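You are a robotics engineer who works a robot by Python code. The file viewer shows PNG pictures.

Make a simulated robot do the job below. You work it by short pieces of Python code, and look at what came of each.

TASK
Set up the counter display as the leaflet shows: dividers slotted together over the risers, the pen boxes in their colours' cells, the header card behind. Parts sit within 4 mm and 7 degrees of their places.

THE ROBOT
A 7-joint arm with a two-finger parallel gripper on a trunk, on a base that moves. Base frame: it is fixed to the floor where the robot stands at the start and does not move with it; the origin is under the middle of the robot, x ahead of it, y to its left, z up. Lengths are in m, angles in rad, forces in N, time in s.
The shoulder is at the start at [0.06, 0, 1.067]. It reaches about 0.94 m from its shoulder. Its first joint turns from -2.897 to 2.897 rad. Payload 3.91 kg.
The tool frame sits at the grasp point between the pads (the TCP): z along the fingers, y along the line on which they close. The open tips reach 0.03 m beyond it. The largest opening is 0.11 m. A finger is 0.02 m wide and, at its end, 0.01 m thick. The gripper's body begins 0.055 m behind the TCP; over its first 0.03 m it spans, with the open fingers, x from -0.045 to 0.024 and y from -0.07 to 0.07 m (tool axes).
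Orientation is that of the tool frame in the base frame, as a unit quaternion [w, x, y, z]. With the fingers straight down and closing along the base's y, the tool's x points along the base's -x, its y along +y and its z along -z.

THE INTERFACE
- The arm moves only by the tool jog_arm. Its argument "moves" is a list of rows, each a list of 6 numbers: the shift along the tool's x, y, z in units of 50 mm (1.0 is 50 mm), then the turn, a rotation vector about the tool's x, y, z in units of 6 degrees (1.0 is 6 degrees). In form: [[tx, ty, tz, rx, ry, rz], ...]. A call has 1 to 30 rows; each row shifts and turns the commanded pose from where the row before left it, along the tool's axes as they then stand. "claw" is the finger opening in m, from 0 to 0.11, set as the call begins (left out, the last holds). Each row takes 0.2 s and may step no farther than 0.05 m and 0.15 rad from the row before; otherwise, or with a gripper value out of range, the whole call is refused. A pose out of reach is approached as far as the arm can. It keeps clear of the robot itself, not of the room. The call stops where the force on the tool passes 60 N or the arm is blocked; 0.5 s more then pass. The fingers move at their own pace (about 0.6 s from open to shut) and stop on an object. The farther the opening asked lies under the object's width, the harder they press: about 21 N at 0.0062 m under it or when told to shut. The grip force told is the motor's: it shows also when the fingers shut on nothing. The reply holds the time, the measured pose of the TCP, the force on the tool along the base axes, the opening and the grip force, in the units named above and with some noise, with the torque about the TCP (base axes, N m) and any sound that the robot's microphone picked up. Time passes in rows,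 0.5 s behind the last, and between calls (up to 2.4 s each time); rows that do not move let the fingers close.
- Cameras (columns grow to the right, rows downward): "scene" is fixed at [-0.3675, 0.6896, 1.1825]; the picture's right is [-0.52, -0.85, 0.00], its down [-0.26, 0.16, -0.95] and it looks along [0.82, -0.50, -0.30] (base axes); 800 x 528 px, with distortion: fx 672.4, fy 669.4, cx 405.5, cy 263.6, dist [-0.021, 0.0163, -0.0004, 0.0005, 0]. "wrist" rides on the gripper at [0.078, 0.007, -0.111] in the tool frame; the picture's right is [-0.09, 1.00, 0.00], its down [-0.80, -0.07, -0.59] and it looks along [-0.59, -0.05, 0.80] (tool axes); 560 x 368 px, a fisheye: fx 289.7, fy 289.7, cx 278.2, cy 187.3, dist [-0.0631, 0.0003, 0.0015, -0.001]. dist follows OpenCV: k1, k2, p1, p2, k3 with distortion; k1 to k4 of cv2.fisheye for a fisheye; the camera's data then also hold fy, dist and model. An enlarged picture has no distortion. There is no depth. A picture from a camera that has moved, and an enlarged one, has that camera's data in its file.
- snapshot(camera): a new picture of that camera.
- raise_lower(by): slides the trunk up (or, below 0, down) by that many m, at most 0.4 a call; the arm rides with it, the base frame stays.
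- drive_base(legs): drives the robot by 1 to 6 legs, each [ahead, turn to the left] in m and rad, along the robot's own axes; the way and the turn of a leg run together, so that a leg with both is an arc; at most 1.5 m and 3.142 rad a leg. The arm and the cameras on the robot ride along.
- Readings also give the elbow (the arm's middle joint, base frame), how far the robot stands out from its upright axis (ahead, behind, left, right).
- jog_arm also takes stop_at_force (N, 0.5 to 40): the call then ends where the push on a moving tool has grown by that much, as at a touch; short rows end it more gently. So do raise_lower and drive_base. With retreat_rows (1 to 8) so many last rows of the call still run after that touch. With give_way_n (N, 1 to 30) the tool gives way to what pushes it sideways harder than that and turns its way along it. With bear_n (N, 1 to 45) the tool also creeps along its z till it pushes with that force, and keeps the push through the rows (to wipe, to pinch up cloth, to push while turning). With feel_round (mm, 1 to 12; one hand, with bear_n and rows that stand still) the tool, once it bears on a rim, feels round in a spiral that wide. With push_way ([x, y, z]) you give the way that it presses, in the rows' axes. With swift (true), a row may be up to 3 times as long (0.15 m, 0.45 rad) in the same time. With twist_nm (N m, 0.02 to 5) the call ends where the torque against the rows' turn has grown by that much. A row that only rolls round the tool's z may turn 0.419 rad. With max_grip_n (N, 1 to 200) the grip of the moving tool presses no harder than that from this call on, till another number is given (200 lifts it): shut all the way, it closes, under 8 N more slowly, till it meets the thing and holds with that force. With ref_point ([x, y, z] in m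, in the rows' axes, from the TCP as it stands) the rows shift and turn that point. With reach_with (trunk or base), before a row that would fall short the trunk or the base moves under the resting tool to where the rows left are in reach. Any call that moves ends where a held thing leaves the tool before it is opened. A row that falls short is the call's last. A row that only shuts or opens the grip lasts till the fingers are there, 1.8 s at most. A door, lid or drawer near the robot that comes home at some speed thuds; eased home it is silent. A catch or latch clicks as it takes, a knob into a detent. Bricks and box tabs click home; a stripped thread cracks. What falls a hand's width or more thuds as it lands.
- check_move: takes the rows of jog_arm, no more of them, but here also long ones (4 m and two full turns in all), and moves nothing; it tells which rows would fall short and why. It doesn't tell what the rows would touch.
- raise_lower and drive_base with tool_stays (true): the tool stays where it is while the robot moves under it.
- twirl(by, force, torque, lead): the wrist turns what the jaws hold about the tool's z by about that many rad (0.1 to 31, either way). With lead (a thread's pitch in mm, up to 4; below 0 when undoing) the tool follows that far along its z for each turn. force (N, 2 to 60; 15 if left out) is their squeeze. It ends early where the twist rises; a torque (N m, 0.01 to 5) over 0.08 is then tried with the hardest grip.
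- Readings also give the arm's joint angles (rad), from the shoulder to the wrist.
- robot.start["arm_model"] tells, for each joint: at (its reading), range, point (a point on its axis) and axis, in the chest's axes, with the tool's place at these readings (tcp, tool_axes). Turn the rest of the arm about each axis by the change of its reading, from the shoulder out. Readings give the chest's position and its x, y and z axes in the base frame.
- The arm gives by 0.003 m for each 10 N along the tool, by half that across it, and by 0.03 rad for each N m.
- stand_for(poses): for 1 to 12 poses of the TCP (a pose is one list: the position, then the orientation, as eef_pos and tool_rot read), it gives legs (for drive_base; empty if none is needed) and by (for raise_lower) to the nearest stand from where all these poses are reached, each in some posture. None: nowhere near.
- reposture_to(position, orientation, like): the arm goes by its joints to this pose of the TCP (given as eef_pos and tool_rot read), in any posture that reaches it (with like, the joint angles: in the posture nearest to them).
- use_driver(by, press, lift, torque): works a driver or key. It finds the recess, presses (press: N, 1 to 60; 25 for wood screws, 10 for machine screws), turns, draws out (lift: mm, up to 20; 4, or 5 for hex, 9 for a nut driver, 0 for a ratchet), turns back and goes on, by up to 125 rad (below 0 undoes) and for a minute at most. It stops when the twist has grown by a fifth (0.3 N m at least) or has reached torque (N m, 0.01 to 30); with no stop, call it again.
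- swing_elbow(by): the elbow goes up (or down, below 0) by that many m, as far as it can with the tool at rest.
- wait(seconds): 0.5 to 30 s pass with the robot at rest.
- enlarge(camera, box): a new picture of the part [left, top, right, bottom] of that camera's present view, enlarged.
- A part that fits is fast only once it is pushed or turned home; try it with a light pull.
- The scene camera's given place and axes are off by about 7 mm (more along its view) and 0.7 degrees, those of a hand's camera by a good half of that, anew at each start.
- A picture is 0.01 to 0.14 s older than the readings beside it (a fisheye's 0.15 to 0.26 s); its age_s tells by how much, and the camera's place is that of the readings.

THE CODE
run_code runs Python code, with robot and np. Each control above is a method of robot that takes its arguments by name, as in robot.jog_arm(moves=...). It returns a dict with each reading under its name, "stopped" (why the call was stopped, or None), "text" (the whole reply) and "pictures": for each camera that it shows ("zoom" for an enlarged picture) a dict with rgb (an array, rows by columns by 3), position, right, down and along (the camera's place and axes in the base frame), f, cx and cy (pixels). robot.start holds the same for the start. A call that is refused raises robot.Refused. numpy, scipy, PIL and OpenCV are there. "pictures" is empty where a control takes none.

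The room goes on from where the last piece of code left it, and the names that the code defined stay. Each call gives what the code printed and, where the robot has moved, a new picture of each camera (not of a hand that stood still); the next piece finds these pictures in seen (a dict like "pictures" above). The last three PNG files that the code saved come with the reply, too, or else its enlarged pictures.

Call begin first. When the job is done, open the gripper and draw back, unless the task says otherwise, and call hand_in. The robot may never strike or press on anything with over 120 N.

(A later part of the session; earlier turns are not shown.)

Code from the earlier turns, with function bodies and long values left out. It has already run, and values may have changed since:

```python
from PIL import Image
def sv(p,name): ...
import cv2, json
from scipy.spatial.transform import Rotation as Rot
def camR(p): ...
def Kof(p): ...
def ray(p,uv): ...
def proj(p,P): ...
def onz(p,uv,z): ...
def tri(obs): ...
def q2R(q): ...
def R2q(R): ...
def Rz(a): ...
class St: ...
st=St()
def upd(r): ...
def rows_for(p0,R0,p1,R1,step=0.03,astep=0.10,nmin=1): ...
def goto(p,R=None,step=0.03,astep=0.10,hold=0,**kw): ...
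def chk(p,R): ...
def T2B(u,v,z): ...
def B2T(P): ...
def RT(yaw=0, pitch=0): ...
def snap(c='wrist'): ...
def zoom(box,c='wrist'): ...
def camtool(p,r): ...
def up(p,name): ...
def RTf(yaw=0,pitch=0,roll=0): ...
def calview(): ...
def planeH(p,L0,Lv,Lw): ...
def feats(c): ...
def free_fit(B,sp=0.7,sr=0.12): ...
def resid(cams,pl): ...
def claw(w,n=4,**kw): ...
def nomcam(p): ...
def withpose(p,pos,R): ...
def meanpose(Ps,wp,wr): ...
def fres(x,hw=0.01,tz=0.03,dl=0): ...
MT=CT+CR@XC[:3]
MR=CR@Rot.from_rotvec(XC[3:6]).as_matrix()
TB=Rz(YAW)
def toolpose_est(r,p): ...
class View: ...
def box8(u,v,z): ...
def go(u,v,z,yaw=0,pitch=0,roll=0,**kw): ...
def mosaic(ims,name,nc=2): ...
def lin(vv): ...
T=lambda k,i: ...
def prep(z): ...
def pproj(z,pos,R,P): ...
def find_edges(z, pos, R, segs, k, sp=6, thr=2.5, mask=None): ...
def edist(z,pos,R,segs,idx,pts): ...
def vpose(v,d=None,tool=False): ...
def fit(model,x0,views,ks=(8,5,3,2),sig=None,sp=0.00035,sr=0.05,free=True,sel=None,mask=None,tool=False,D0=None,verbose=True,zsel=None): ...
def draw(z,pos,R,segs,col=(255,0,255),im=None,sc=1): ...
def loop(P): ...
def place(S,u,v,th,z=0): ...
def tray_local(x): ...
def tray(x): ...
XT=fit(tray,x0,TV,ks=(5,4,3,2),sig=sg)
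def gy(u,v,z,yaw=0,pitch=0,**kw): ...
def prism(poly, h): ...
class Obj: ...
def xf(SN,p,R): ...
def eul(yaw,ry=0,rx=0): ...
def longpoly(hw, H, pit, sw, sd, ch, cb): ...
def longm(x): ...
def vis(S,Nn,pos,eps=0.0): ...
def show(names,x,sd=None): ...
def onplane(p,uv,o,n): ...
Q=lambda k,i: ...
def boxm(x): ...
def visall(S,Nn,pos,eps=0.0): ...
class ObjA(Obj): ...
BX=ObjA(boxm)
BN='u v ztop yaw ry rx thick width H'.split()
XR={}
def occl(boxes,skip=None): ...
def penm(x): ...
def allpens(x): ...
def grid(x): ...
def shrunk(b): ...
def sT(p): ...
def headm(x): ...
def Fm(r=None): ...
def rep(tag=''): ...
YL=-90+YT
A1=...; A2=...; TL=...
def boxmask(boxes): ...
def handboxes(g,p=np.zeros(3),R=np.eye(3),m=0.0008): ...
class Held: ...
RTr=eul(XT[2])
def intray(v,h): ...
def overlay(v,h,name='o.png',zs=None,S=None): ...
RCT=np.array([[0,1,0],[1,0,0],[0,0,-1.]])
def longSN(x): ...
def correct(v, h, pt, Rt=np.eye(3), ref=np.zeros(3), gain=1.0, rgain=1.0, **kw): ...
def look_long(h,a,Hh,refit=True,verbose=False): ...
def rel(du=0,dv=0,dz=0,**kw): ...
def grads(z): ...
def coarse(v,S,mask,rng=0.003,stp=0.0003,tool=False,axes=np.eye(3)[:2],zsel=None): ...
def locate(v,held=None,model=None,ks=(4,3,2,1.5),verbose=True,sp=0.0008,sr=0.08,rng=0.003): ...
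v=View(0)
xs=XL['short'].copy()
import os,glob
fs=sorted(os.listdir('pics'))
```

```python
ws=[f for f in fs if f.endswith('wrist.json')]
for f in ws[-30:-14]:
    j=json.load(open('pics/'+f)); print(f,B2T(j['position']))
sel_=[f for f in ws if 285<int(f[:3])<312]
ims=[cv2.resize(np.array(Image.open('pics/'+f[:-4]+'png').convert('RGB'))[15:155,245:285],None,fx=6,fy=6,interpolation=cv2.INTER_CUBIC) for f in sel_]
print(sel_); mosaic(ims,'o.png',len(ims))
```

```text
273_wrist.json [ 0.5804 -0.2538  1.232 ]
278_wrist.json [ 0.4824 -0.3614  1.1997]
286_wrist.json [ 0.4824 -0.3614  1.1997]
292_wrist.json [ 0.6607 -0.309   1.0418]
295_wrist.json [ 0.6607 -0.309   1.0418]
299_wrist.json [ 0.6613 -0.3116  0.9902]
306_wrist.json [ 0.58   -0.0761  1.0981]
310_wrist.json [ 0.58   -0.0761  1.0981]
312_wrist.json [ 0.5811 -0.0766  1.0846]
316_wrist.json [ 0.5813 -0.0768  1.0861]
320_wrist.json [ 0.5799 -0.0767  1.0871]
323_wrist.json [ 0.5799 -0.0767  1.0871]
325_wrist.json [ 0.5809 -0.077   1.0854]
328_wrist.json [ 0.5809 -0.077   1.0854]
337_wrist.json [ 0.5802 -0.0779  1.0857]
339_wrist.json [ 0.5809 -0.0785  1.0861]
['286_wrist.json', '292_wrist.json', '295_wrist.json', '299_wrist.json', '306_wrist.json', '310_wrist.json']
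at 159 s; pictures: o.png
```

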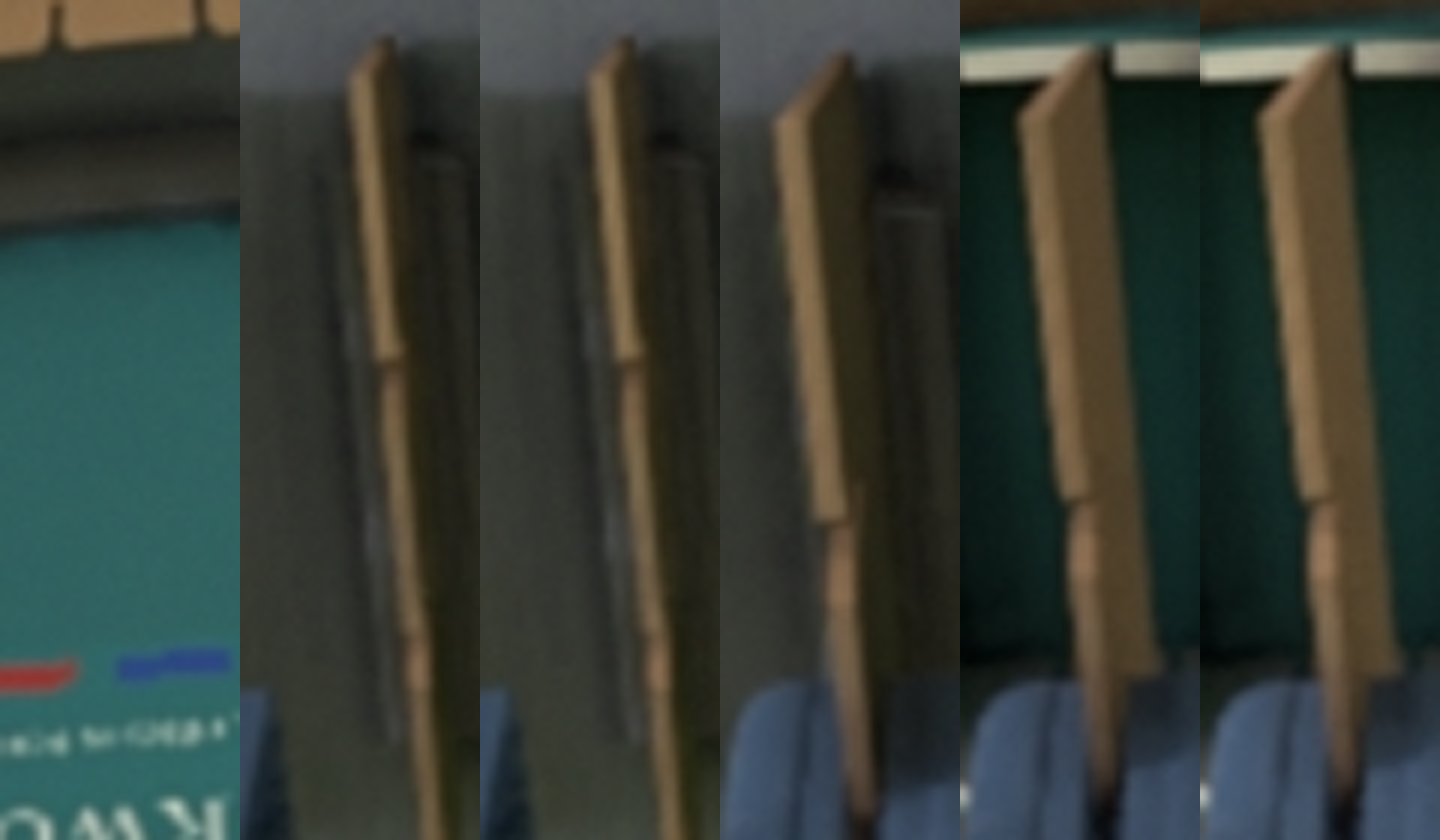

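```python
def held_coarse(h,v,rng=0.007,pick=None,axes=None):
    S,Nn=xf(h.SN,h.p0,h.R0); k=visall(S,Nn,MT); d=(S[:,1]-S[:,0])@h.R0
    if pick is None: k=[i for i in k if abs(d[i,0])>0.0015 and (h.SN[0][i,0,2]>-0.005)]
    axes=np.array([h.R0[:,1],h.R0[:,2]]) if axes is None else axes
    o=coarse(v,S[k],boxmask(handboxes(v.r['finger_gap'])),rng=rng,stp=0.0002,tool=True,axes=axes)
    h.p0=h.p0+o; h.p=h.p0.copy(); return o
print(v.tp, B2T(st.p))
gy(0.580+0.0010,-0.3908-0.0005,0.856,YL,0,step=0.008,stop_at_force=4,hold=3); rep('down')
claw(0.008,4); claw(0.0,8); rep('shut')
xs[7]=0.0660
def measure_long(x,z0):
    h=Held(longSN(x),[0.0,0,z0],RCT,[0.0003,0.0004,0.0004,0.003,0.01,0.01],allv=True)
    v=View(0); v.zoom([[0.066,0,0.005],[0.02,0,0.005],[0.066,0,0.07]],8,tool=True)
    held_coarse(h,v); h.fit(v,ks=(4,3,2,1.5),verbose=False); print('held p',(h.p*1000).round(2),'rot',np.degrees(h.x[3:]).round(2))
    return h,v
H,v=measure_long(xs,0.006); ims=[draw(v.z[0],MT,MR,H.O.vs(H.x,MT))]
for i in range(4):
    r=rel(0,0,0.008,step=0.002,stop_at_force=6,hold=0); rep('lift')
    if r['stopped']: break
    H,v=measure_long(xs,0.006)
ims.append(draw(v.z[0],MT,MR,H.O.vs(H.x,MT))); mosaic(ims,'o.png')
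```

```text
[ 0.5788 -0.391   0.9047] [ 0.58   -0.3908  0.905 ]
down cmd [ 0.581  -0.3913  0.856 ] meas [ 0.5808 -0.392   0.856 ] F [-0.04 -0.1  -0.33] Tq [ 0.04 -0.01 -0.03] gap 0.0201 gf 0.0 stop None []
shut cmd [ 0.581  -0.3913  0.856 ] meas [ 0.5798 -0.3915  0.8546] F [ 1.5  -0.18  0.63] Tq [-0.03 -0.1   0.02] gap 0.0019 gf 20.9 stop None []
held p [ 0.22 -0.12  4.5 ] rot [0.08 0.08 0.12]
lift cmd [ 0.581  -0.3913  0.864 ] meas [ 0.5798 -0.3919  0.8636] F [-0.08 -0.3   0.2 ] Tq [ 0.02 -0.02 -0.02] gap 0.0019 gf 20.5 stop None []
held p [ 0.33 -0.09  4.58] rot [ 0.04 -0.2   0.18]
lift cmd [ 0.581  -0.3913  0.872 ] meas [ 0.5805 -0.3918  0.8725] F [ 2.44  0.04 -1.7 ] Tq [-0.03 -0.16  0.02] gap 0.0019 gf 20.7 stop None []
held p [ 0.33 -0.11  4.58] rot [ 0.06 -0.08  0.17]
lift cmd [ 0.581  -0.3913  0.88  ] meas [ 0.578  -0.3912  0.8795] F [-0.47 -0.52  0.  ] Tq [ 0.   -0.01  0.  ] gap 0.0019 gf 20.7 stop None []
held p [0.32 0.01 4.62] rot [ 0.05 -0.02  0.22]
lift cmd [ 0.581  -0.3913  0.888 ] meas [ 0.5804 -0.3906  0.8886] F [-0.64  0.31  0.4 ] Tq [0.   0.04 0.02] gap 0.0019 gf 21.4 stop None []
held p [ 0.33 -0.16  4.61] rot [ 0.03 -0.13  0.17]
at 170 s; pictures: scene, wrist, o.png
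```

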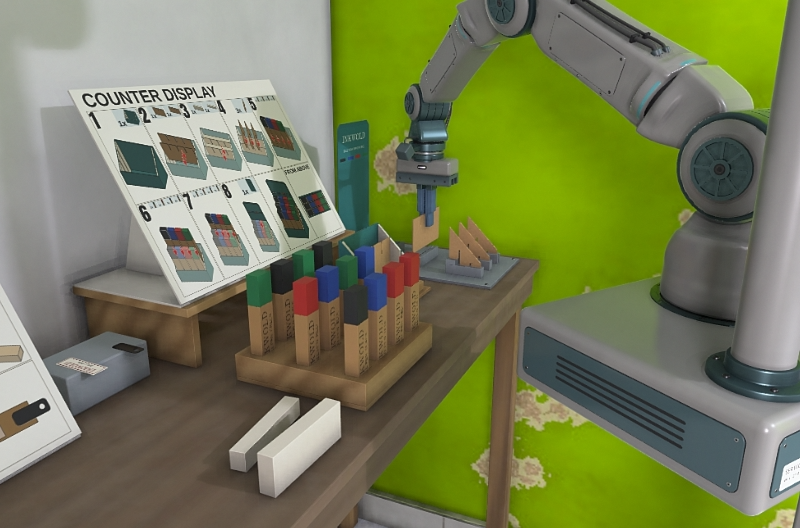

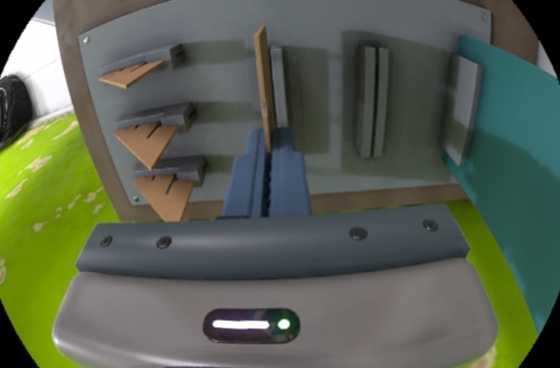

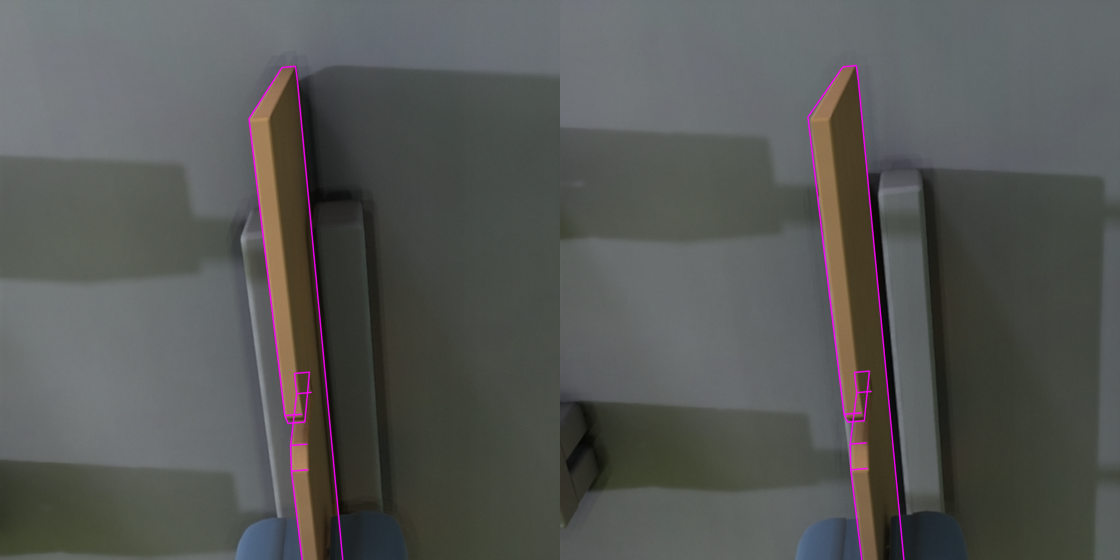

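```python
p=TL(A1)
gy(0.57,-0.3913,0.985,YL,0,step=0.02)
gy(p[0],p[1],0.985,YL,0,step=0.025)
gy(p[0],p[1],0.945,YL,0,step=0.01,stop_at_force=3,hold=3); rep()
Hh=0.066
H,v=measure_long(xs,0.0046)
EXTRA=[(np.r_[TL(A2)[:2],0.83],RTr,np.array([0.002,0.0645,0.0465]))]
def look_long(h,a,Hh,refit=False,verbose=False):
    v=View(0)
    u=XT[0]+a; zt=v.tp[2]
    v.zoom(box8((0.535,0.598),(-0.105,-0.088),(0.84,0.88)),6); v.zoom(box8((0.53,0.60),(-0.225,-0.088),(0.83,0.9)),5)
    if refit: h.fit(v,verbose=verbose,ks=(3,2,1.5))
    locate(v,h,verbose=verbose); p,R=intray(v,h)
    c=(p+np.array([[0,0.06365,-Hh],[0,-0.06365,-Hh]])@R.T)*1000
    print('a near/far %.2f %.2f (want %.2f) b %.2f zbot %.1f %.1f'%(c[0,0],c[1,0],a*1000,c[:,1].mean(),c[0,2],c[1,2]),'rot',np.degrees(Rot.from_matrix(R).as_rotvec()).round(2),'held',(h.p*1000).round(2),'F',Fm())
    v.c=c
    return v
v=look_long(H,A1,Hh)
for i in range(3):
    correct(v,H,[A1-0.0002,0,0.858],ref=[0,0,-Hh],stop_at_force=3,rgain=0.7); v=look_long(H,A1,Hh)
    if abs(v.c[:,0]-(A1*1000-0.2)).max()<0.3 and abs(v.c[:,1].mean())<0.4: break
overlay(v,H)
```

```text
cmd [ 0.5529 -0.1563  0.945 ] meas [ 0.5513 -0.1557  0.9447] F [ 0.03  0.42 -0.05] Tq [-0.01  0.01 -0.04] gap 0.0019 gf 21.3 stop None []
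held p [ 0.23 -0.15  4.93] rot [ 0.08 -0.08  0.07]
a near/far 20.72 20.55 (want 21.06) b 1.06 zbot 872.4 873.0 rot [-0.28 -0.22 -0.08] held [ 0.23 -0.15  4.93] F [ 0.03  0.42 -0.05]
a near/far 21.41 21.34 (want 21.06) b 0.25 zbot 858.1 857.5 rot [ 0.24  0.03 -0.03] held [ 0.23 -0.15  4.93] F [ 0.14  0.14 -0.23]
a near/far 20.59 20.58 (want 21.06) b 0.03 zbot 857.8 857.3 rot [ 0.25  0.14 -0.  ] held [ 0.23 -0.15  4.93] F [ 0.44 -0.39 -0.12]
at 178 s; pictures: scene, wrist, o.png
```

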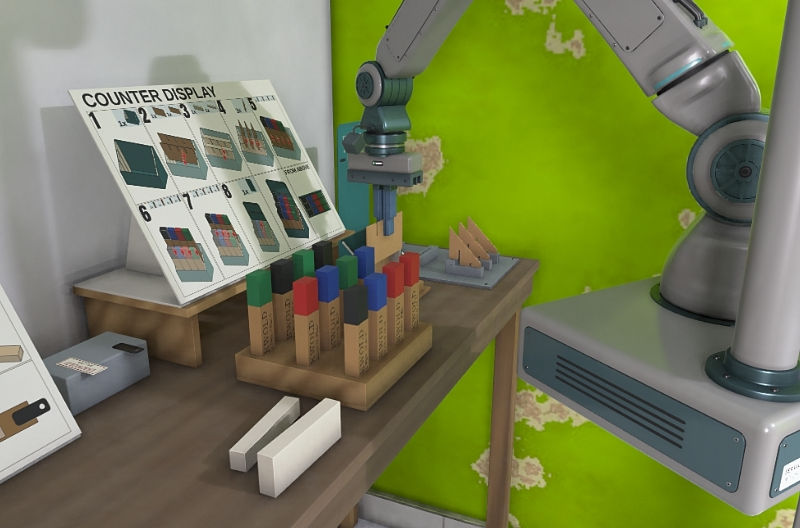

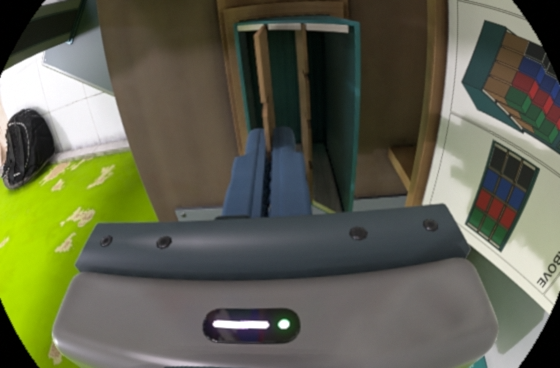

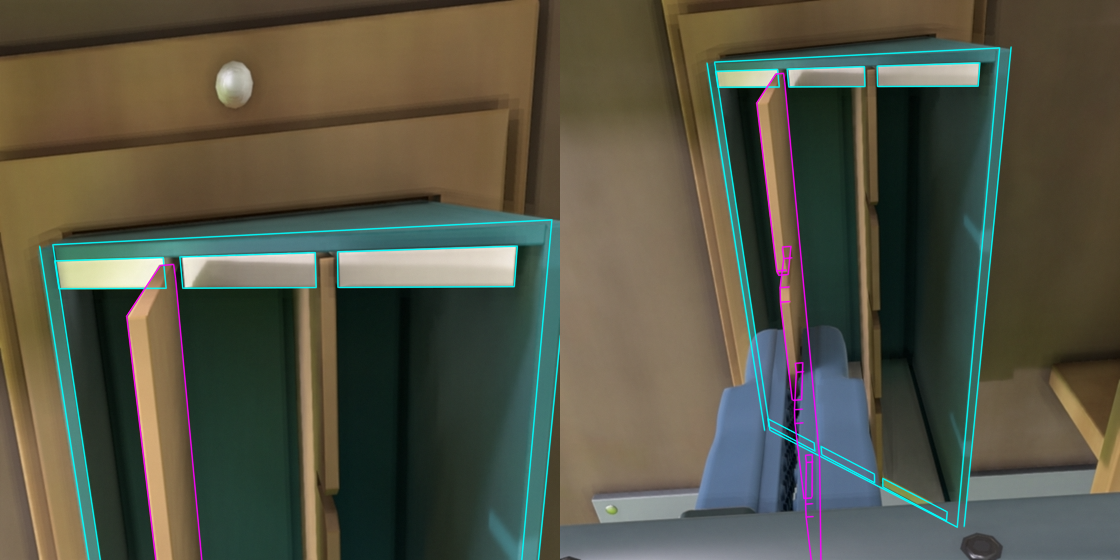

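```python
rel(0,0,-0.0036,stop_at_force=2.5); v=look_long(H,A1,Hh)
rel(A1+0.0001-v.c[:,0].mean()/1000,0,0); v=look_long(H,A1,Hh)
rel(0,0,-0.008,stop_at_force=2.5,step=0.0015); rep(); v=look_long(H,A1,Hh)
if not st.r['stopped']:
    rel(A1-v.c[:,0].mean()/1000,-v.c[:,1].mean()/1000,-0.03,stop_at_force=3,step=0.004); rep(); v=look_long(H,A1,Hh)
if not st.r['stopped']:
    rel(0,0,(793-v.c[:,2].mean())/1000,stop_at_force=3,step=0.004); rep()
if not st.r['stopped']:
    rel(0,0,-0.010,stop_at_force=3,step=0.0012); rep()
v=look_long(H,A1,Hh,refit=True); overlay(v,H)
```

```text
a near/far 20.59 20.44 (want 21.06) b -0.03 zbot 854.6 854.1 rot [ 0.22  0.08 -0.07] held [ 0.23 -0.15  4.93] F [ 0.02  0.28 -0.21]
a near/far 21.10 20.96 (want 21.06) b 0.19 zbot 855.7 855.2 rot [ 0.21  0.11 -0.06] held [ 0.23 -0.15  4.93] F [-0.21  0.28 -0.05]
 cmd [ 0.5534 -0.1577  0.9189] meas [ 0.5528 -0.157   0.9193] F [0.22 0.09 0.23] Tq [ 0.04 -0.04  0.05] gap 0.0019 gf 21.0 stop None []
a near/far 21.16 21.14 (want 21.06) b -0.17 zbot 847.9 848.4 rot [-0.22 -0.13 -0.01] held [ 0.23 -0.15  4.93] F [0.22 0.09 0.23]
 cmd [ 0.5533 -0.1575  0.8889] meas [ 0.5522 -0.1572  0.8876] F [0.12 0.03 0.05] Tq [0.   0.   0.01] gap 0.0019 gf 20.9 stop None []
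a near/far 21.22 21.08 (want 21.06) b -0.30 zbot 815.6 816.2 rot [-0.24 -0.05 -0.06] held [ 0.23 -0.15  4.93] F [0.12 0.03 0.05]
 cmd [ 0.5533 -0.1575  0.866 ] meas [ 0.5527 -0.1577  0.8653] F [-0.38 -0.44  0.09] Tq [-0.02 -0.02  0.  ] gap 0.0019 gf 21.2 stop None []
STOPPED: stopped in row 8: the force on the tool changed by as much as was asked; the commanded pose now lies on the row's line, as far along as the tool got
 cmd [ 0.552  -0.1581  0.8581] meas [ 0.552  -0.1581  0.8581] F [1.58 0.02 1.2 ] Tq [-0.02  0.03 -0.02] gap 0.0019 gf 20.8 stop stopped in row 8: the force on the tool changed by as much as was asked; the commanded pose now lies on the row's line, as far along as the tool got []
a near/far 21.29 21.06 (want 21.06) b -0.84 zbot 786.4 787.2 rot [-0.39  0.25 -0.1 ] held [ 0.06 -0.23  5.02] F [1.58 0.02 1.2 ]
at 189 s; pictures: scene, wrist, o.png
```

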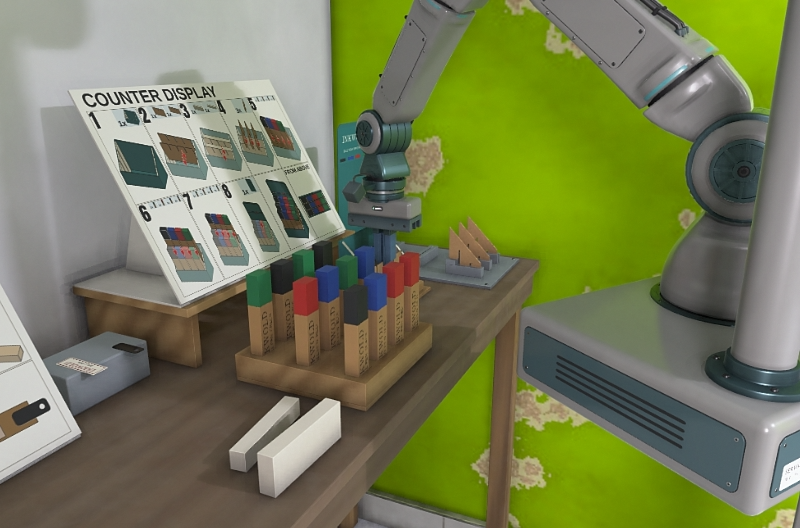

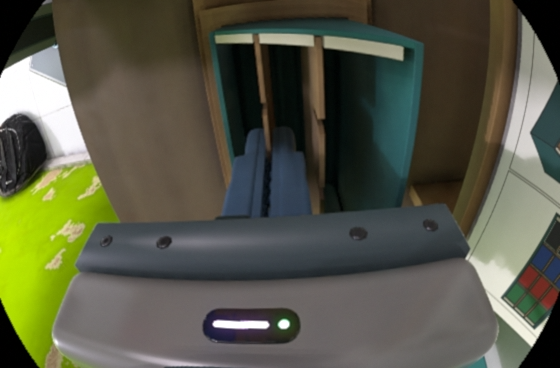

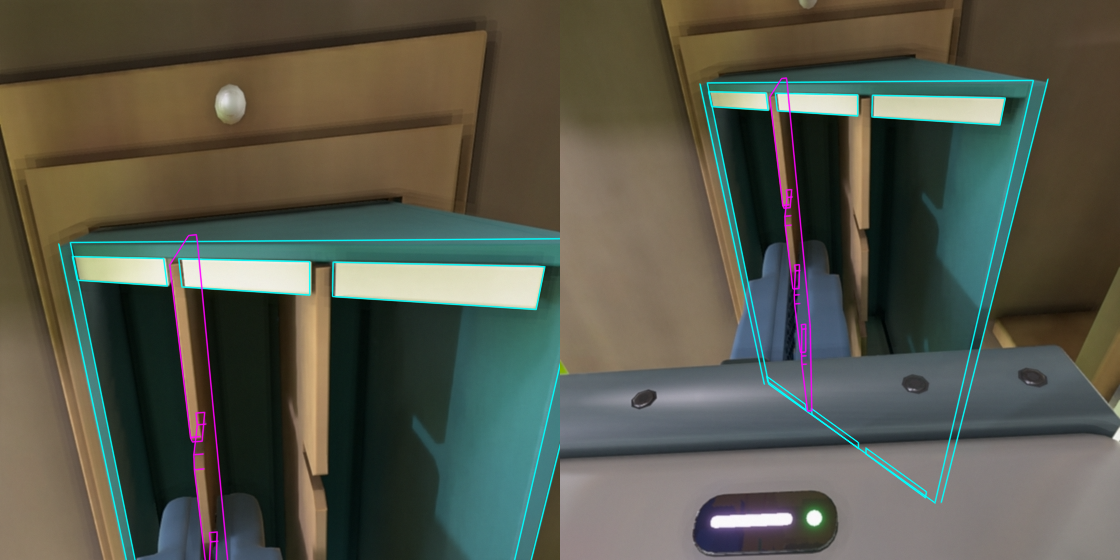

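```python
rel(0.0003,0.0003,0.0002); rep()
claw(0.006,5); rep('open')
rel(0,0,0.05,step=0.005,stop_at_force=3); rep('up')
gy(0.555,-0.165,0.99,YL,0)
claw(0.08)
v=View(); v.zoom(box8((0.53,0.60),(-0.225,-0.088),(0.79,0.9)),5); locate(v)
Image.fromarray(cv2.resize(v.z[0]['rgb'],None,fx=2,fy=2,interpolation=cv2.INTER_CUBIC)).save('o.png')
z1=sT(zoom([330,205,410,275],'scene')); Image.fromarray(z1['rgb']).save('o2.png')
```

```text
cmd [ 0.5523 -0.1578  0.8583] meas [ 0.552  -0.1581  0.8581] F [ 0.15 -0.35  0.59] Tq [-0.01  0.03  0.01] gap 0.0019 gf 21.1 stop None []
open cmd [ 0.5523 -0.1578  0.8583] meas [ 0.5522 -0.158   0.858 ] F [-0.02 -0.11 -0.04] Tq [0.04 0.01 0.01] gap 0.0052 gf 0.1 stop None []
up cmd [ 0.5523 -0.1578  0.9083] meas [ 0.5545 -0.157   0.909 ] F [ 0.39 -0.23  0.02] Tq [-0.01  0.03 -0.01] gap 0.0052 gf 0.1 stop None []
n 376 med|e| 0.31
coarse [0.6 0.3 0. ] cam delta [ 0.27  0.31 -0.36] [ 0.01 -0.06  0.02] (376, np.float64(0.3134980763756242), np.float64(0.9122340425531915))
at 197 s; pictures: scene, wrist, o.png, o2.png
```

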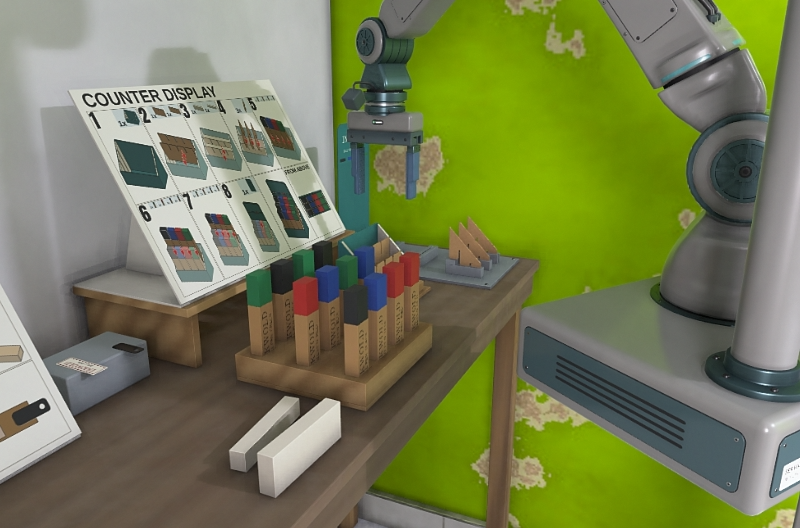

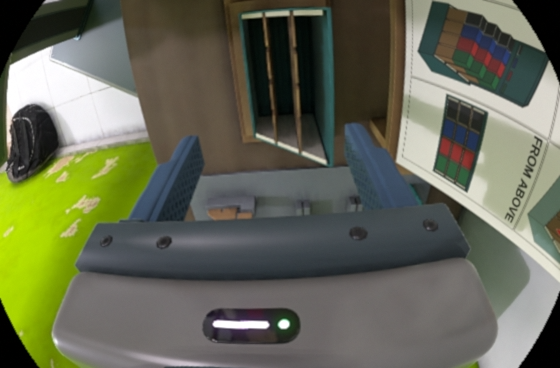

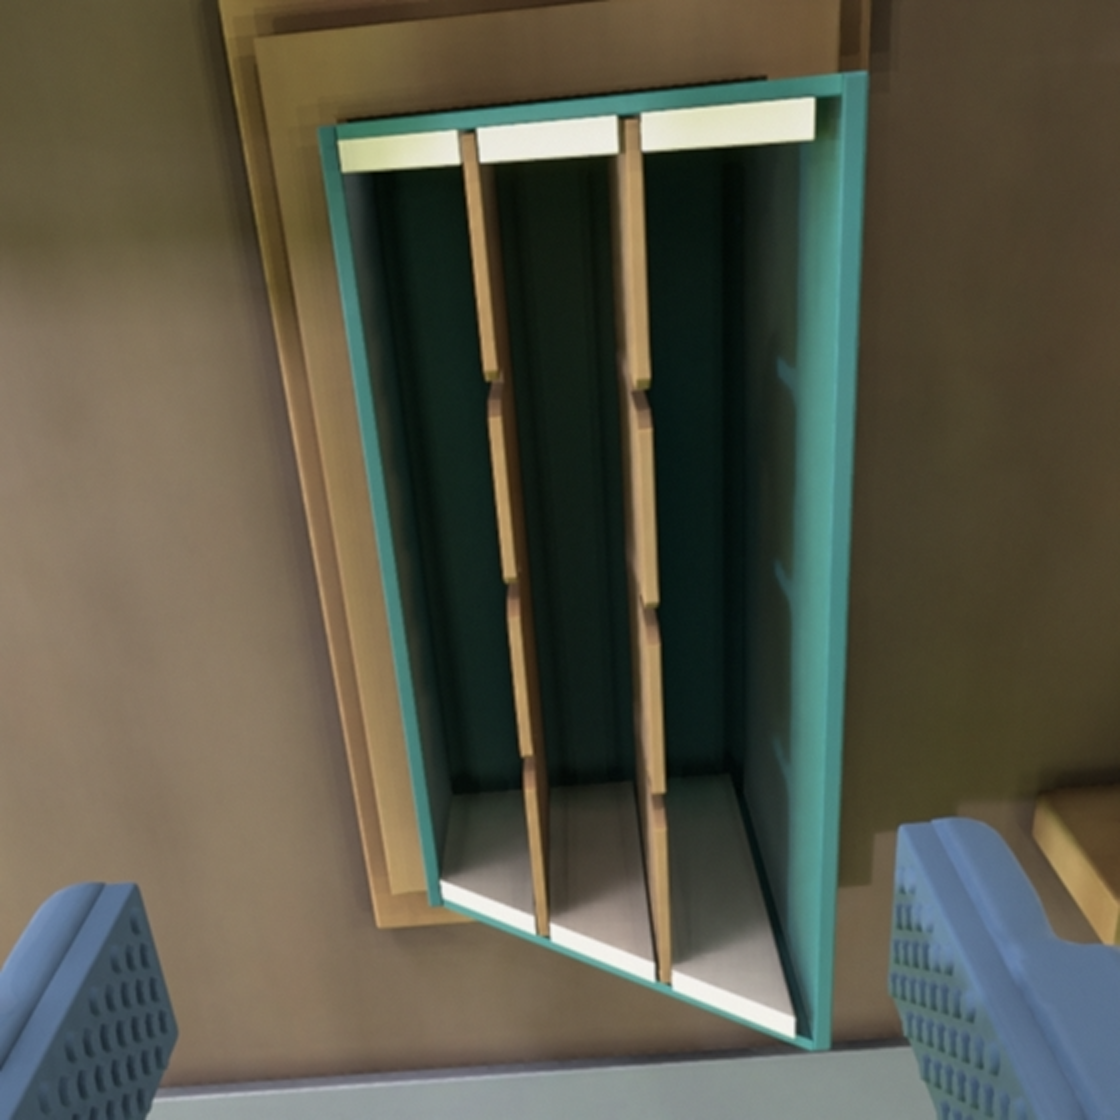

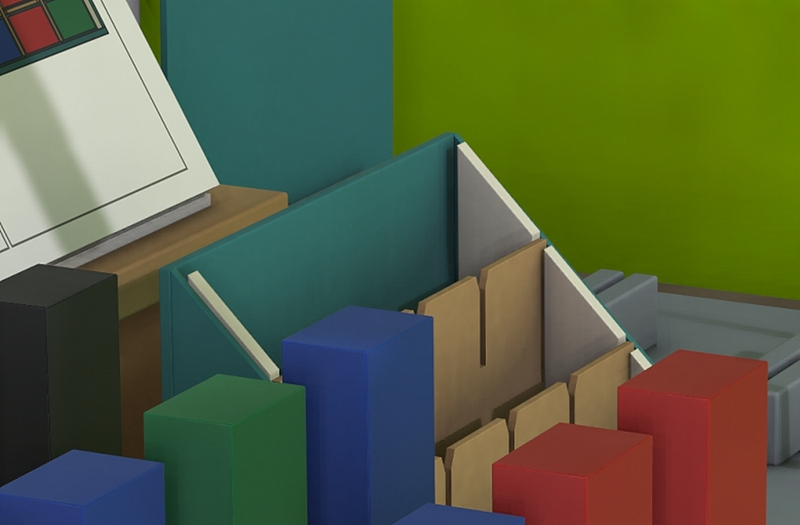

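```python
EXTRA=[(np.r_[TL(A2)[:2],0.83],RTr,np.array([0.002,0.0645,0.0465])),(np.r_[TL(A1)[:2],0.82],RTr,np.array([0.002,0.0645,0.0345]))]
claw(0.04)
xr=XR['tall'].copy(); xr[6:9]=[0.0186,0.1192,0.044]; xr[2]=0.8215
yr=-90+np.degrees(xr[3])
gy(0.52,-0.10,1.03,YL); gy(xr[0],xr[1],1.03,yr); print(chk(T2B(xr[0],xr[1],0.84),RT(yr)))
gy(xr[0],xr[1],0.88,yr,step=0.02,hold=3)
def look_box(x,g,sig=[0.002,0.002,0.0015,0.02,1e-4,1e-4,0.0003,0.0005,0.0005]):
    v=View(0); S=boxm(x)[0].reshape(-1,3); v.zoom(S,8)
    m=boxmask(handboxes(g,v.tp,v.tR)); o=coarse(v,BX.vs(x,vpose(v)[0]),m); x=x.copy(); x[:3]+=o
    x=fit(BX,x,[v],ks=(4,3,2),sig=sig,sel=BX.sel,free=False,mask=m); show(BN,x,fit.sd); print('tool',v.tp,'cmd',B2T(st.p))
    Image.fromarray(draw(v.z[0],*vpose(v),BX.vs(x,vpose(v)[0]),sc=2)).save('o.png')
    return x,v
xr,v=look_box(xr,0.04)
```

```text
every row is in reach
n 119 med|e| 0.05
u=420.31(0.06) v=291.45(0.28) ztop=822.63(0.65) yaw=-19.13(1.14) ry=-0.23(0.10) rx=-0.06(0.10) thick=18.85(0.11) width=119.27(0.44) H=44.03(0.50)
tool [0.4214 0.2933 0.8826] cmd [0.4214 0.2914 0.88  ]
at 204 s; pictures: scene, wrist, o.png
```

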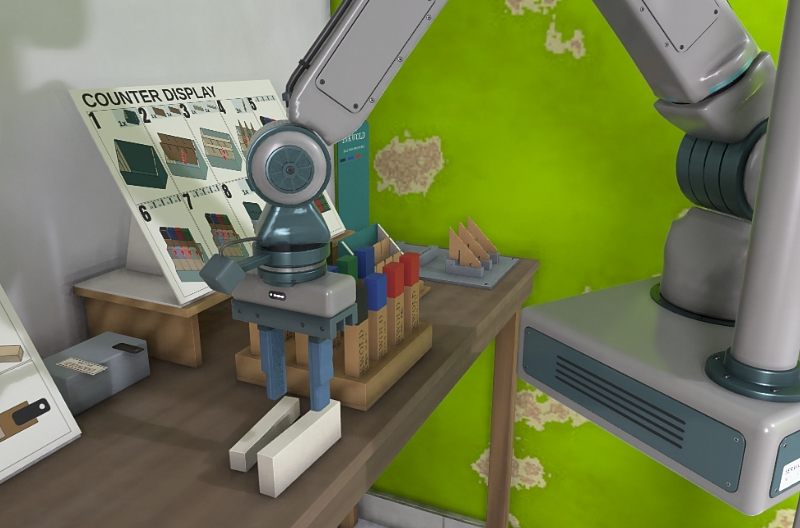

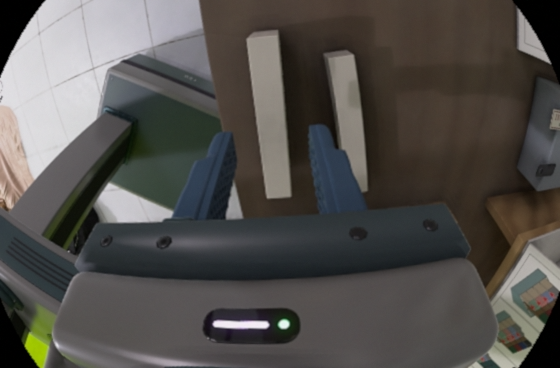

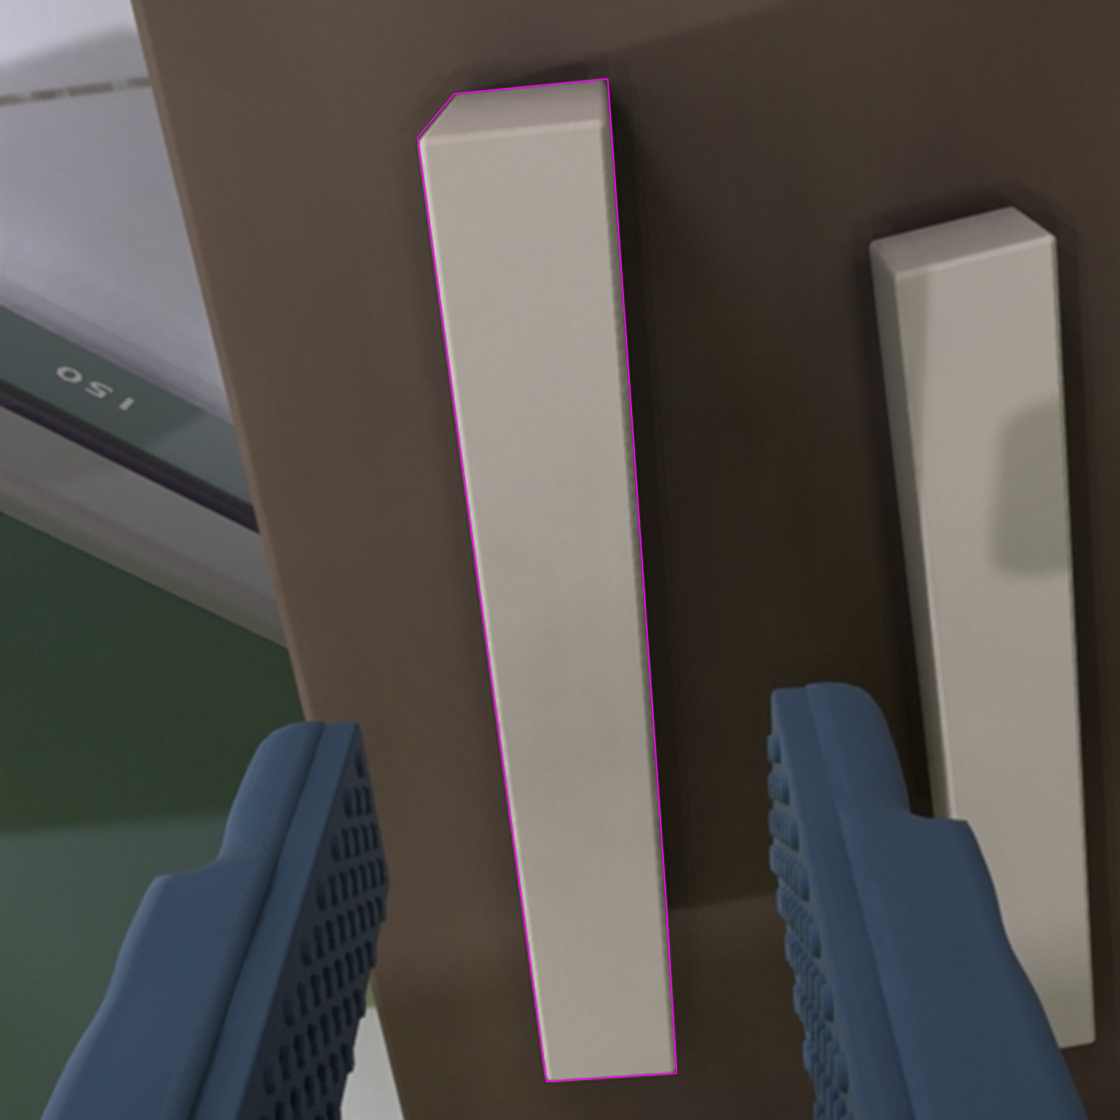

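```python
def resync(v): st.p=TB@v.tp; st.R=TB@v.tR
def resync2():
    # free air only: take the reading and the camera's place as the present command
    p=snap(); sp,sR=st.p.copy(),st.R.copy(); st.p=st.p+1; tp,tR=toolpose_est(st.r,p); st.p,st.R=tp,tR; return B2T(tp-sp)
resync(v)
gy(xr[0],xr[1],xr[2]+0.022,-90+np.degrees(xr[3]),step=0.006,stop_at_force=3,hold=2); rep('down')
claw(0.026,3); claw(0.0,6); rep('shut')
def boxSN(t,w,h): return prism([(-w/2,-h),(w/2,-h),(w/2,0),(-w/2,0)],t/2)
def measure_riser(hh,z0=0.022):
    h=Held(boxSN(0.0189,0.1193,hh),[0.0,0,z0],RCT,[0.0004,0.001,0.001,0.004,0.01,0.01],allv=True)
    v=View(0); v.zoom([[0.062,0.012,z0],[0.062,-0.012,z0],[0.005,0.012,z0],[0.005,-0.012,z0],[0.06,0,z0+hh]],6,tool=True)
    h.fit(v,ks=(8,5,3,2,1.5),verbose=False); print('held p',(h.p*1000).round(2),'rot',np.degrees(h.x[3:]).round(2),'sd',(fit.sd[:3]*1000).round(2),np.degrees(fit.sd[3:]).round(2),'med',np.median(abs(fit.e)).round(2))
    return h,v
H,v=measure_riser(0.044); ims=[draw(v.z[0],MT,MR,H.O.vs(H.x,MT))]
rel(0,0,0.03,step=0.005); rep('lift')
H,v=measure_riser(0.044); ims.append(draw(v.z[0],MT,MR,H.O.vs(H.x,MT))); mosaic(ims,'o.png')
uv=proj(sT(snap('scene')),B2T(st.p)-[0,0,0.03]); z1=sT(zoom([uv[0]-70,uv[1]-45,uv[0]+70,uv[1]+65],'scene')); Image.fromarray(z1['rgb']).save('o2.png')
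```

```text
down cmd [0.4203 0.2915 0.8446] meas [0.422  0.2909 0.8438] F [0.02 0.33 0.29] Tq [ 0.   -0.01 -0.01] gap 0.0404 gf 0.1 stop None []
shut cmd [0.4203 0.2915 0.8446] meas [0.4235 0.2903 0.8447] F [-0.03 -0.06  0.28] Tq [ 0.04 -0.04 -0.05] gap 0.0178 gf 20.9 stop None []
held p [ 0.95 -0.06 21.66] rot [ 0.1  -0.64 -0.21] sd [0.15 0.17 0.9 ] [0.21 0.19 0.12] med 0.08
lift cmd [0.4203 0.2915 0.8746] meas [0.4215 0.2908 0.8748] F [ 0.04 -0.   -0.49] Tq [-0.01 -0.01  0.03] gap 0.0178 gf 21.7 stop None []
held p [ 0.95 -0.05 21.68] rot [ 0.1  -0.63 -0.18] sd [0.15 0.17 0.9 ] [0.21 0.19 0.12] med 0.08
at 211 s; pictures: scene, wrist, o.png, o2.png
```

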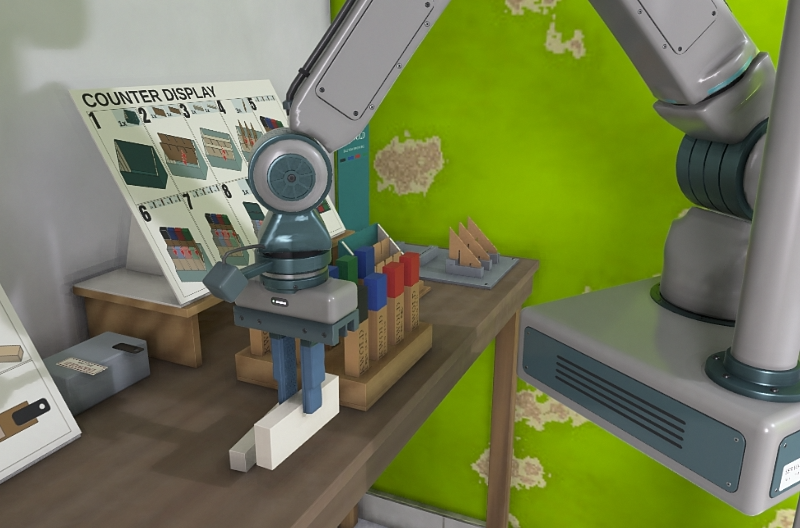

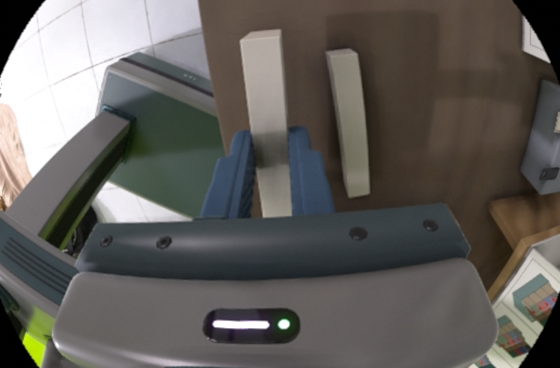

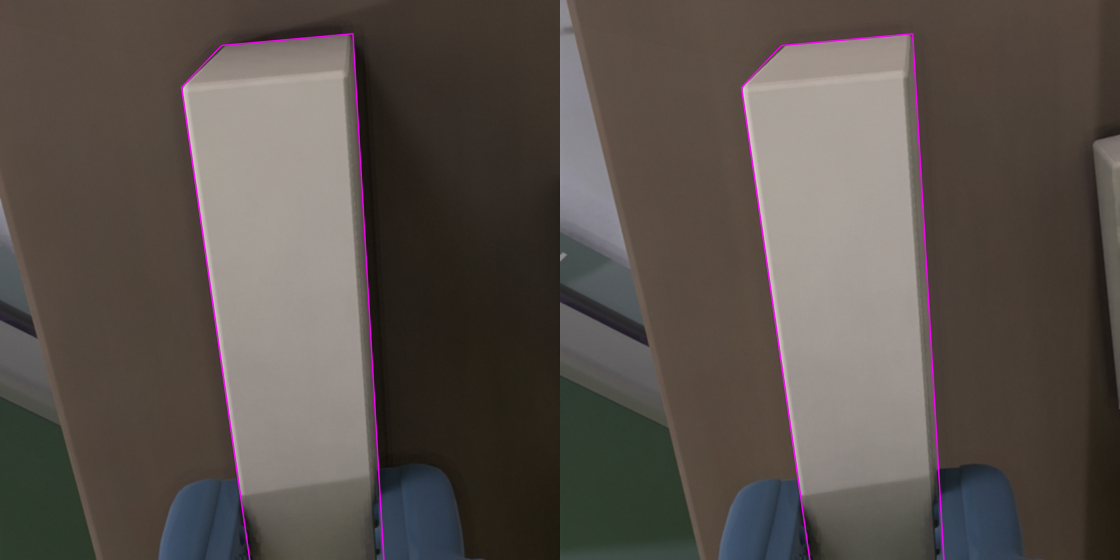

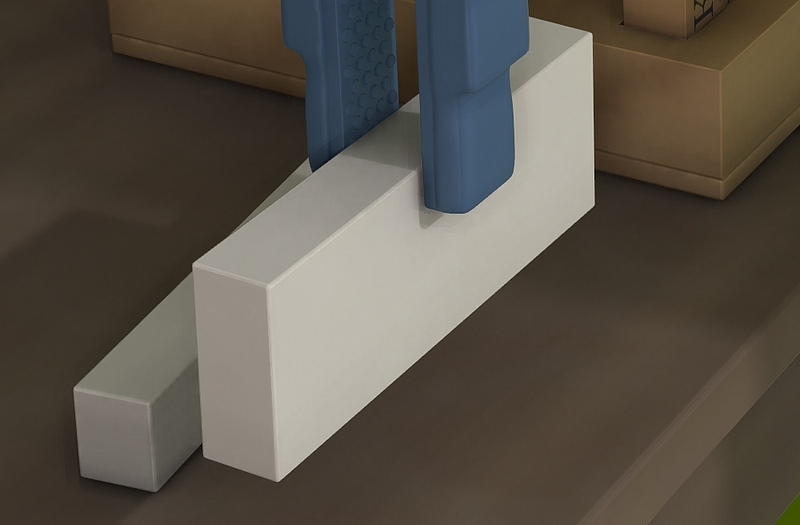

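```python
gy(*B2T(st.p)[:2],1.02,YL,step=0.02,astep=0.05)
p=TL(0.0544)
gy(0.52,-0.08,1.02,YL,step=0.02); gy(p[0],p[1],1.0,YL,step=0.015); gy(p[0],p[1],0.975,YL,step=0.005,stop_at_force=2.5,hold=3); rep()
H,v=measure_riser(0.044)
def look_riser(h,a,hh,verbose=False):
    v=View(0)
    v.zoom(box8((0.535,0.598),(-0.105,-0.088),(0.84,0.88)),6); v.zoom(box8((0.53,0.60),(-0.225,-0.088),(0.83,0.9)),5)
    locate(v,h,verbose=verbose); p,R=intray(v,h)
    c=(p+np.array([[0,0.0597,-hh],[0,-0.0597,-hh]])@R.T)*1000
    print('a near/far %.2f %.2f (want %.2f) b %.2f zbot %.1f %.1f'%(c[0,0],c[1,0],a*1000,c[:,1].mean(),c[0,2],c[1,2]),'rot',np.degrees(Rot.from_matrix(R).as_rotvec()).round(2),'tipz %.1f'%(v.tp[2]*1000-30),'F',Fm())
    v.c=c
    return v
v=look_riser(H,0.0544,0.044)
for i in range(4):
    correct(v,H,[0.0544,0,0.900],ref=[0,0,-0.044],stop_at_force=2.5,rgain=0.7); v=look_riser(H,0.0544,0.044)
    if abs(v.c[:,0]-54.4).max()<0.4 and abs(v.c[:,1].mean())<0.2: break
overlay(v,H)
```

```text
cmd [ 0.5862 -0.1561  0.975 ] meas [ 0.5898 -0.1561  0.9751] F [-0.23  0.02  0.06] Tq [-0.02  0.01  0.04] gap 0.0177 gf 20.8 stop None []
held p [ 1.02 -0.15 22.48] rot [0.05 0.12 0.01] sd [0.09 0.17 0.44] [0.22 0.28 0.13] med 0.12
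a near/far 57.40 58.02 (want 54.40) b 1.29 zbot 907.2 907.2 rot [-0.03 -0.15  0.3 ] tipz 943.7 F [-0.23  0.02  0.06]
a near/far 54.35 54.42 (want 54.40) b -0.40 zbot 901.2 901.5 rot [-0.13 -0.11  0.03] tipz 937.9 F [ 0.05 -0.3  -0.07]
a near/far 54.84 54.43 (want 54.40) b -0.01 zbot 899.0 899.0 rot [-0.02 -0.14 -0.2 ] tipz 935.5 F [-0.07  0.09 -0.31]
a near/far 54.23 54.41 (want 54.40) b -0.05 zbot 900.1 900.0 rot [0.06 0.11 0.08] tipz 936.5 F [ 0.24  0.03 -0.11]
at 223 s; pictures: scene, wrist, o.png
```

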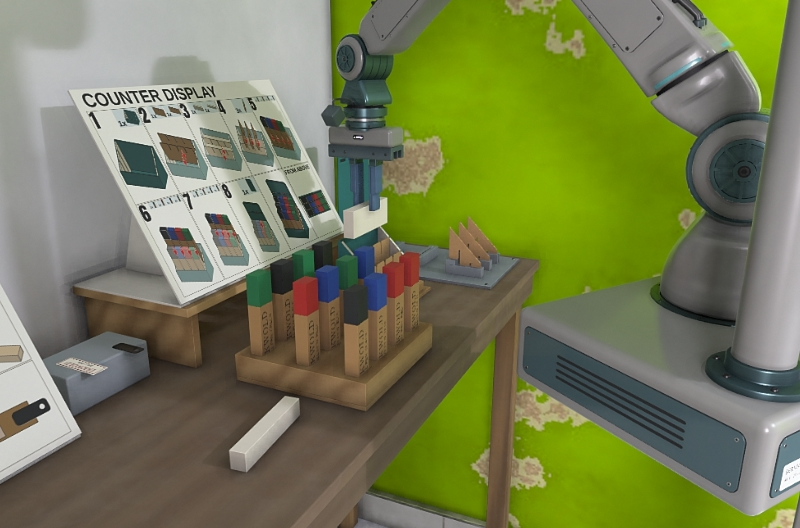

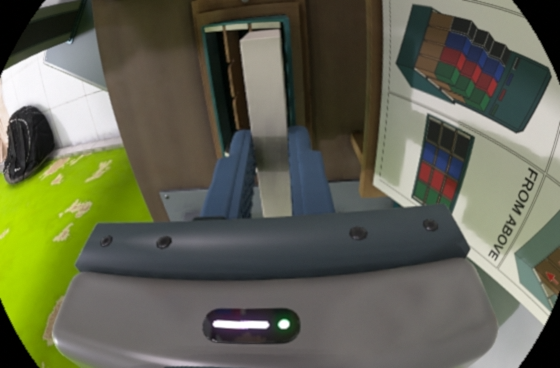

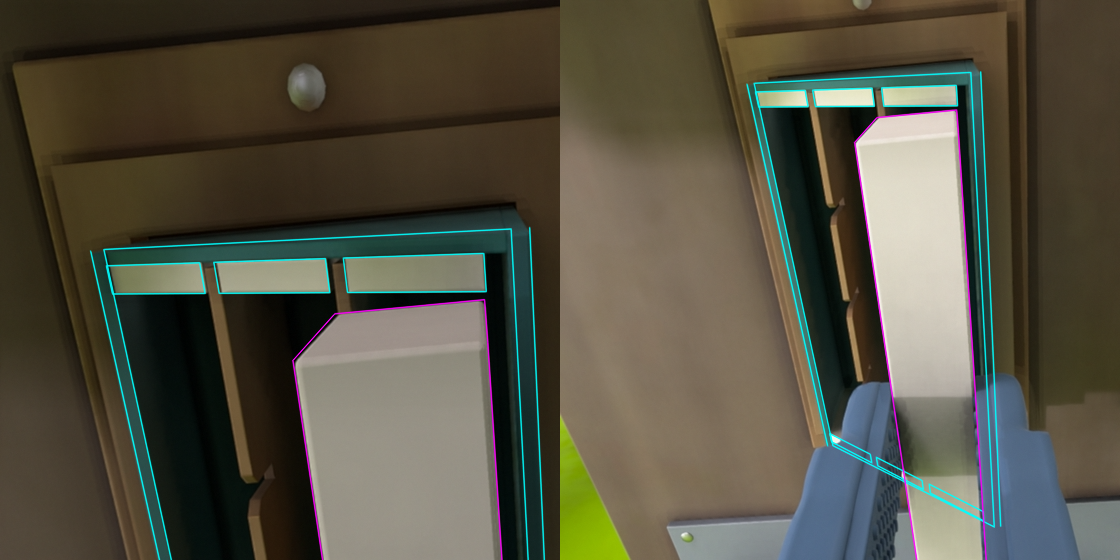

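```python
rel(0,0,-0.010,stop_at_force=2.5,step=0.0015); v=look_riser(H,0.0544,0.044)
if not st.r['stopped']:
    correct(v,H,[0.0544,0,0.879],ref=[0,0,-0.044],stop_at_force=2.5,rgain=0.5,step=0.002); v=look_riser(H,0.0544,0.044)
if not st.r['stopped']:
    rel((54.3-v.c[:,0].mean())/1000,-v.c[:,1].mean()/1000,0.8995-(v.tp[2]-0.03),stop_at_force=2.5,step=0.0015); v=look_riser(H,0.0544,0.044)
overlay(v,H)
z1=sT(zoom([330,205,410,275],'scene')); Image.fromarray(z1['rgb']).save('o2.png')
```

```text
a near/far 53.94 54.02 (want 54.40) b -0.15 zbot 890.6 890.4 rot [0.11 0.21 0.04] tipz 927.0 F [-0.02  0.23  0.16]
a near/far 54.41 54.54 (want 54.40) b 0.31 zbot 878.4 878.1 rot [0.12 0.26 0.06] tipz 914.7 F [0.2  0.05 0.58]
pos err [0.0032 0.0025 0.0008] t: 230.3
eef_pos: [0.5746, 0.1982, 0.9315]
tool_rot: [-0.001, 0.467, 0.885, -0.002]
ft_force: [0.2, -1.1, -0.9]
mean force: [0.0, 0.21, 0.38]
ft_torque: [0.0, 0.01, -0.02]
finger_gap: 0.0177
gripper_force: 20.9
joint angles: [-0.527, 0.682, -0.229, 1.63, 0.19, 0.853, 1.194]
elbow: [0.2953, 0.1269, 1.3371]
joints allow a turn about the tool's z of: [2.443, -5.061]
trunk travel left (down, up): [-0.512, 0.098]
robot x, y, heading: [-0.0018, -0.0029, -0.003]
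stands out: [0.635, 0.25, 0.292, 0.258]
chest position: [0.0005, 0.0004, 1.0665]
chest axes: [[1.0, 0.0, -0.0001], [0.0, 1.0, -0.0002], [0.0001, 0.0002, 1.0]]
a near/far 54.62 54.61 (want 54.40) b 0.36 zbot 862.9 862.5 rot [ 0.16  0.26 -0.  ] tipz 899.2 F [0.12 0.17 0.38]
at 230 s; pictures: scene, wrist, o.png, o2.png
```

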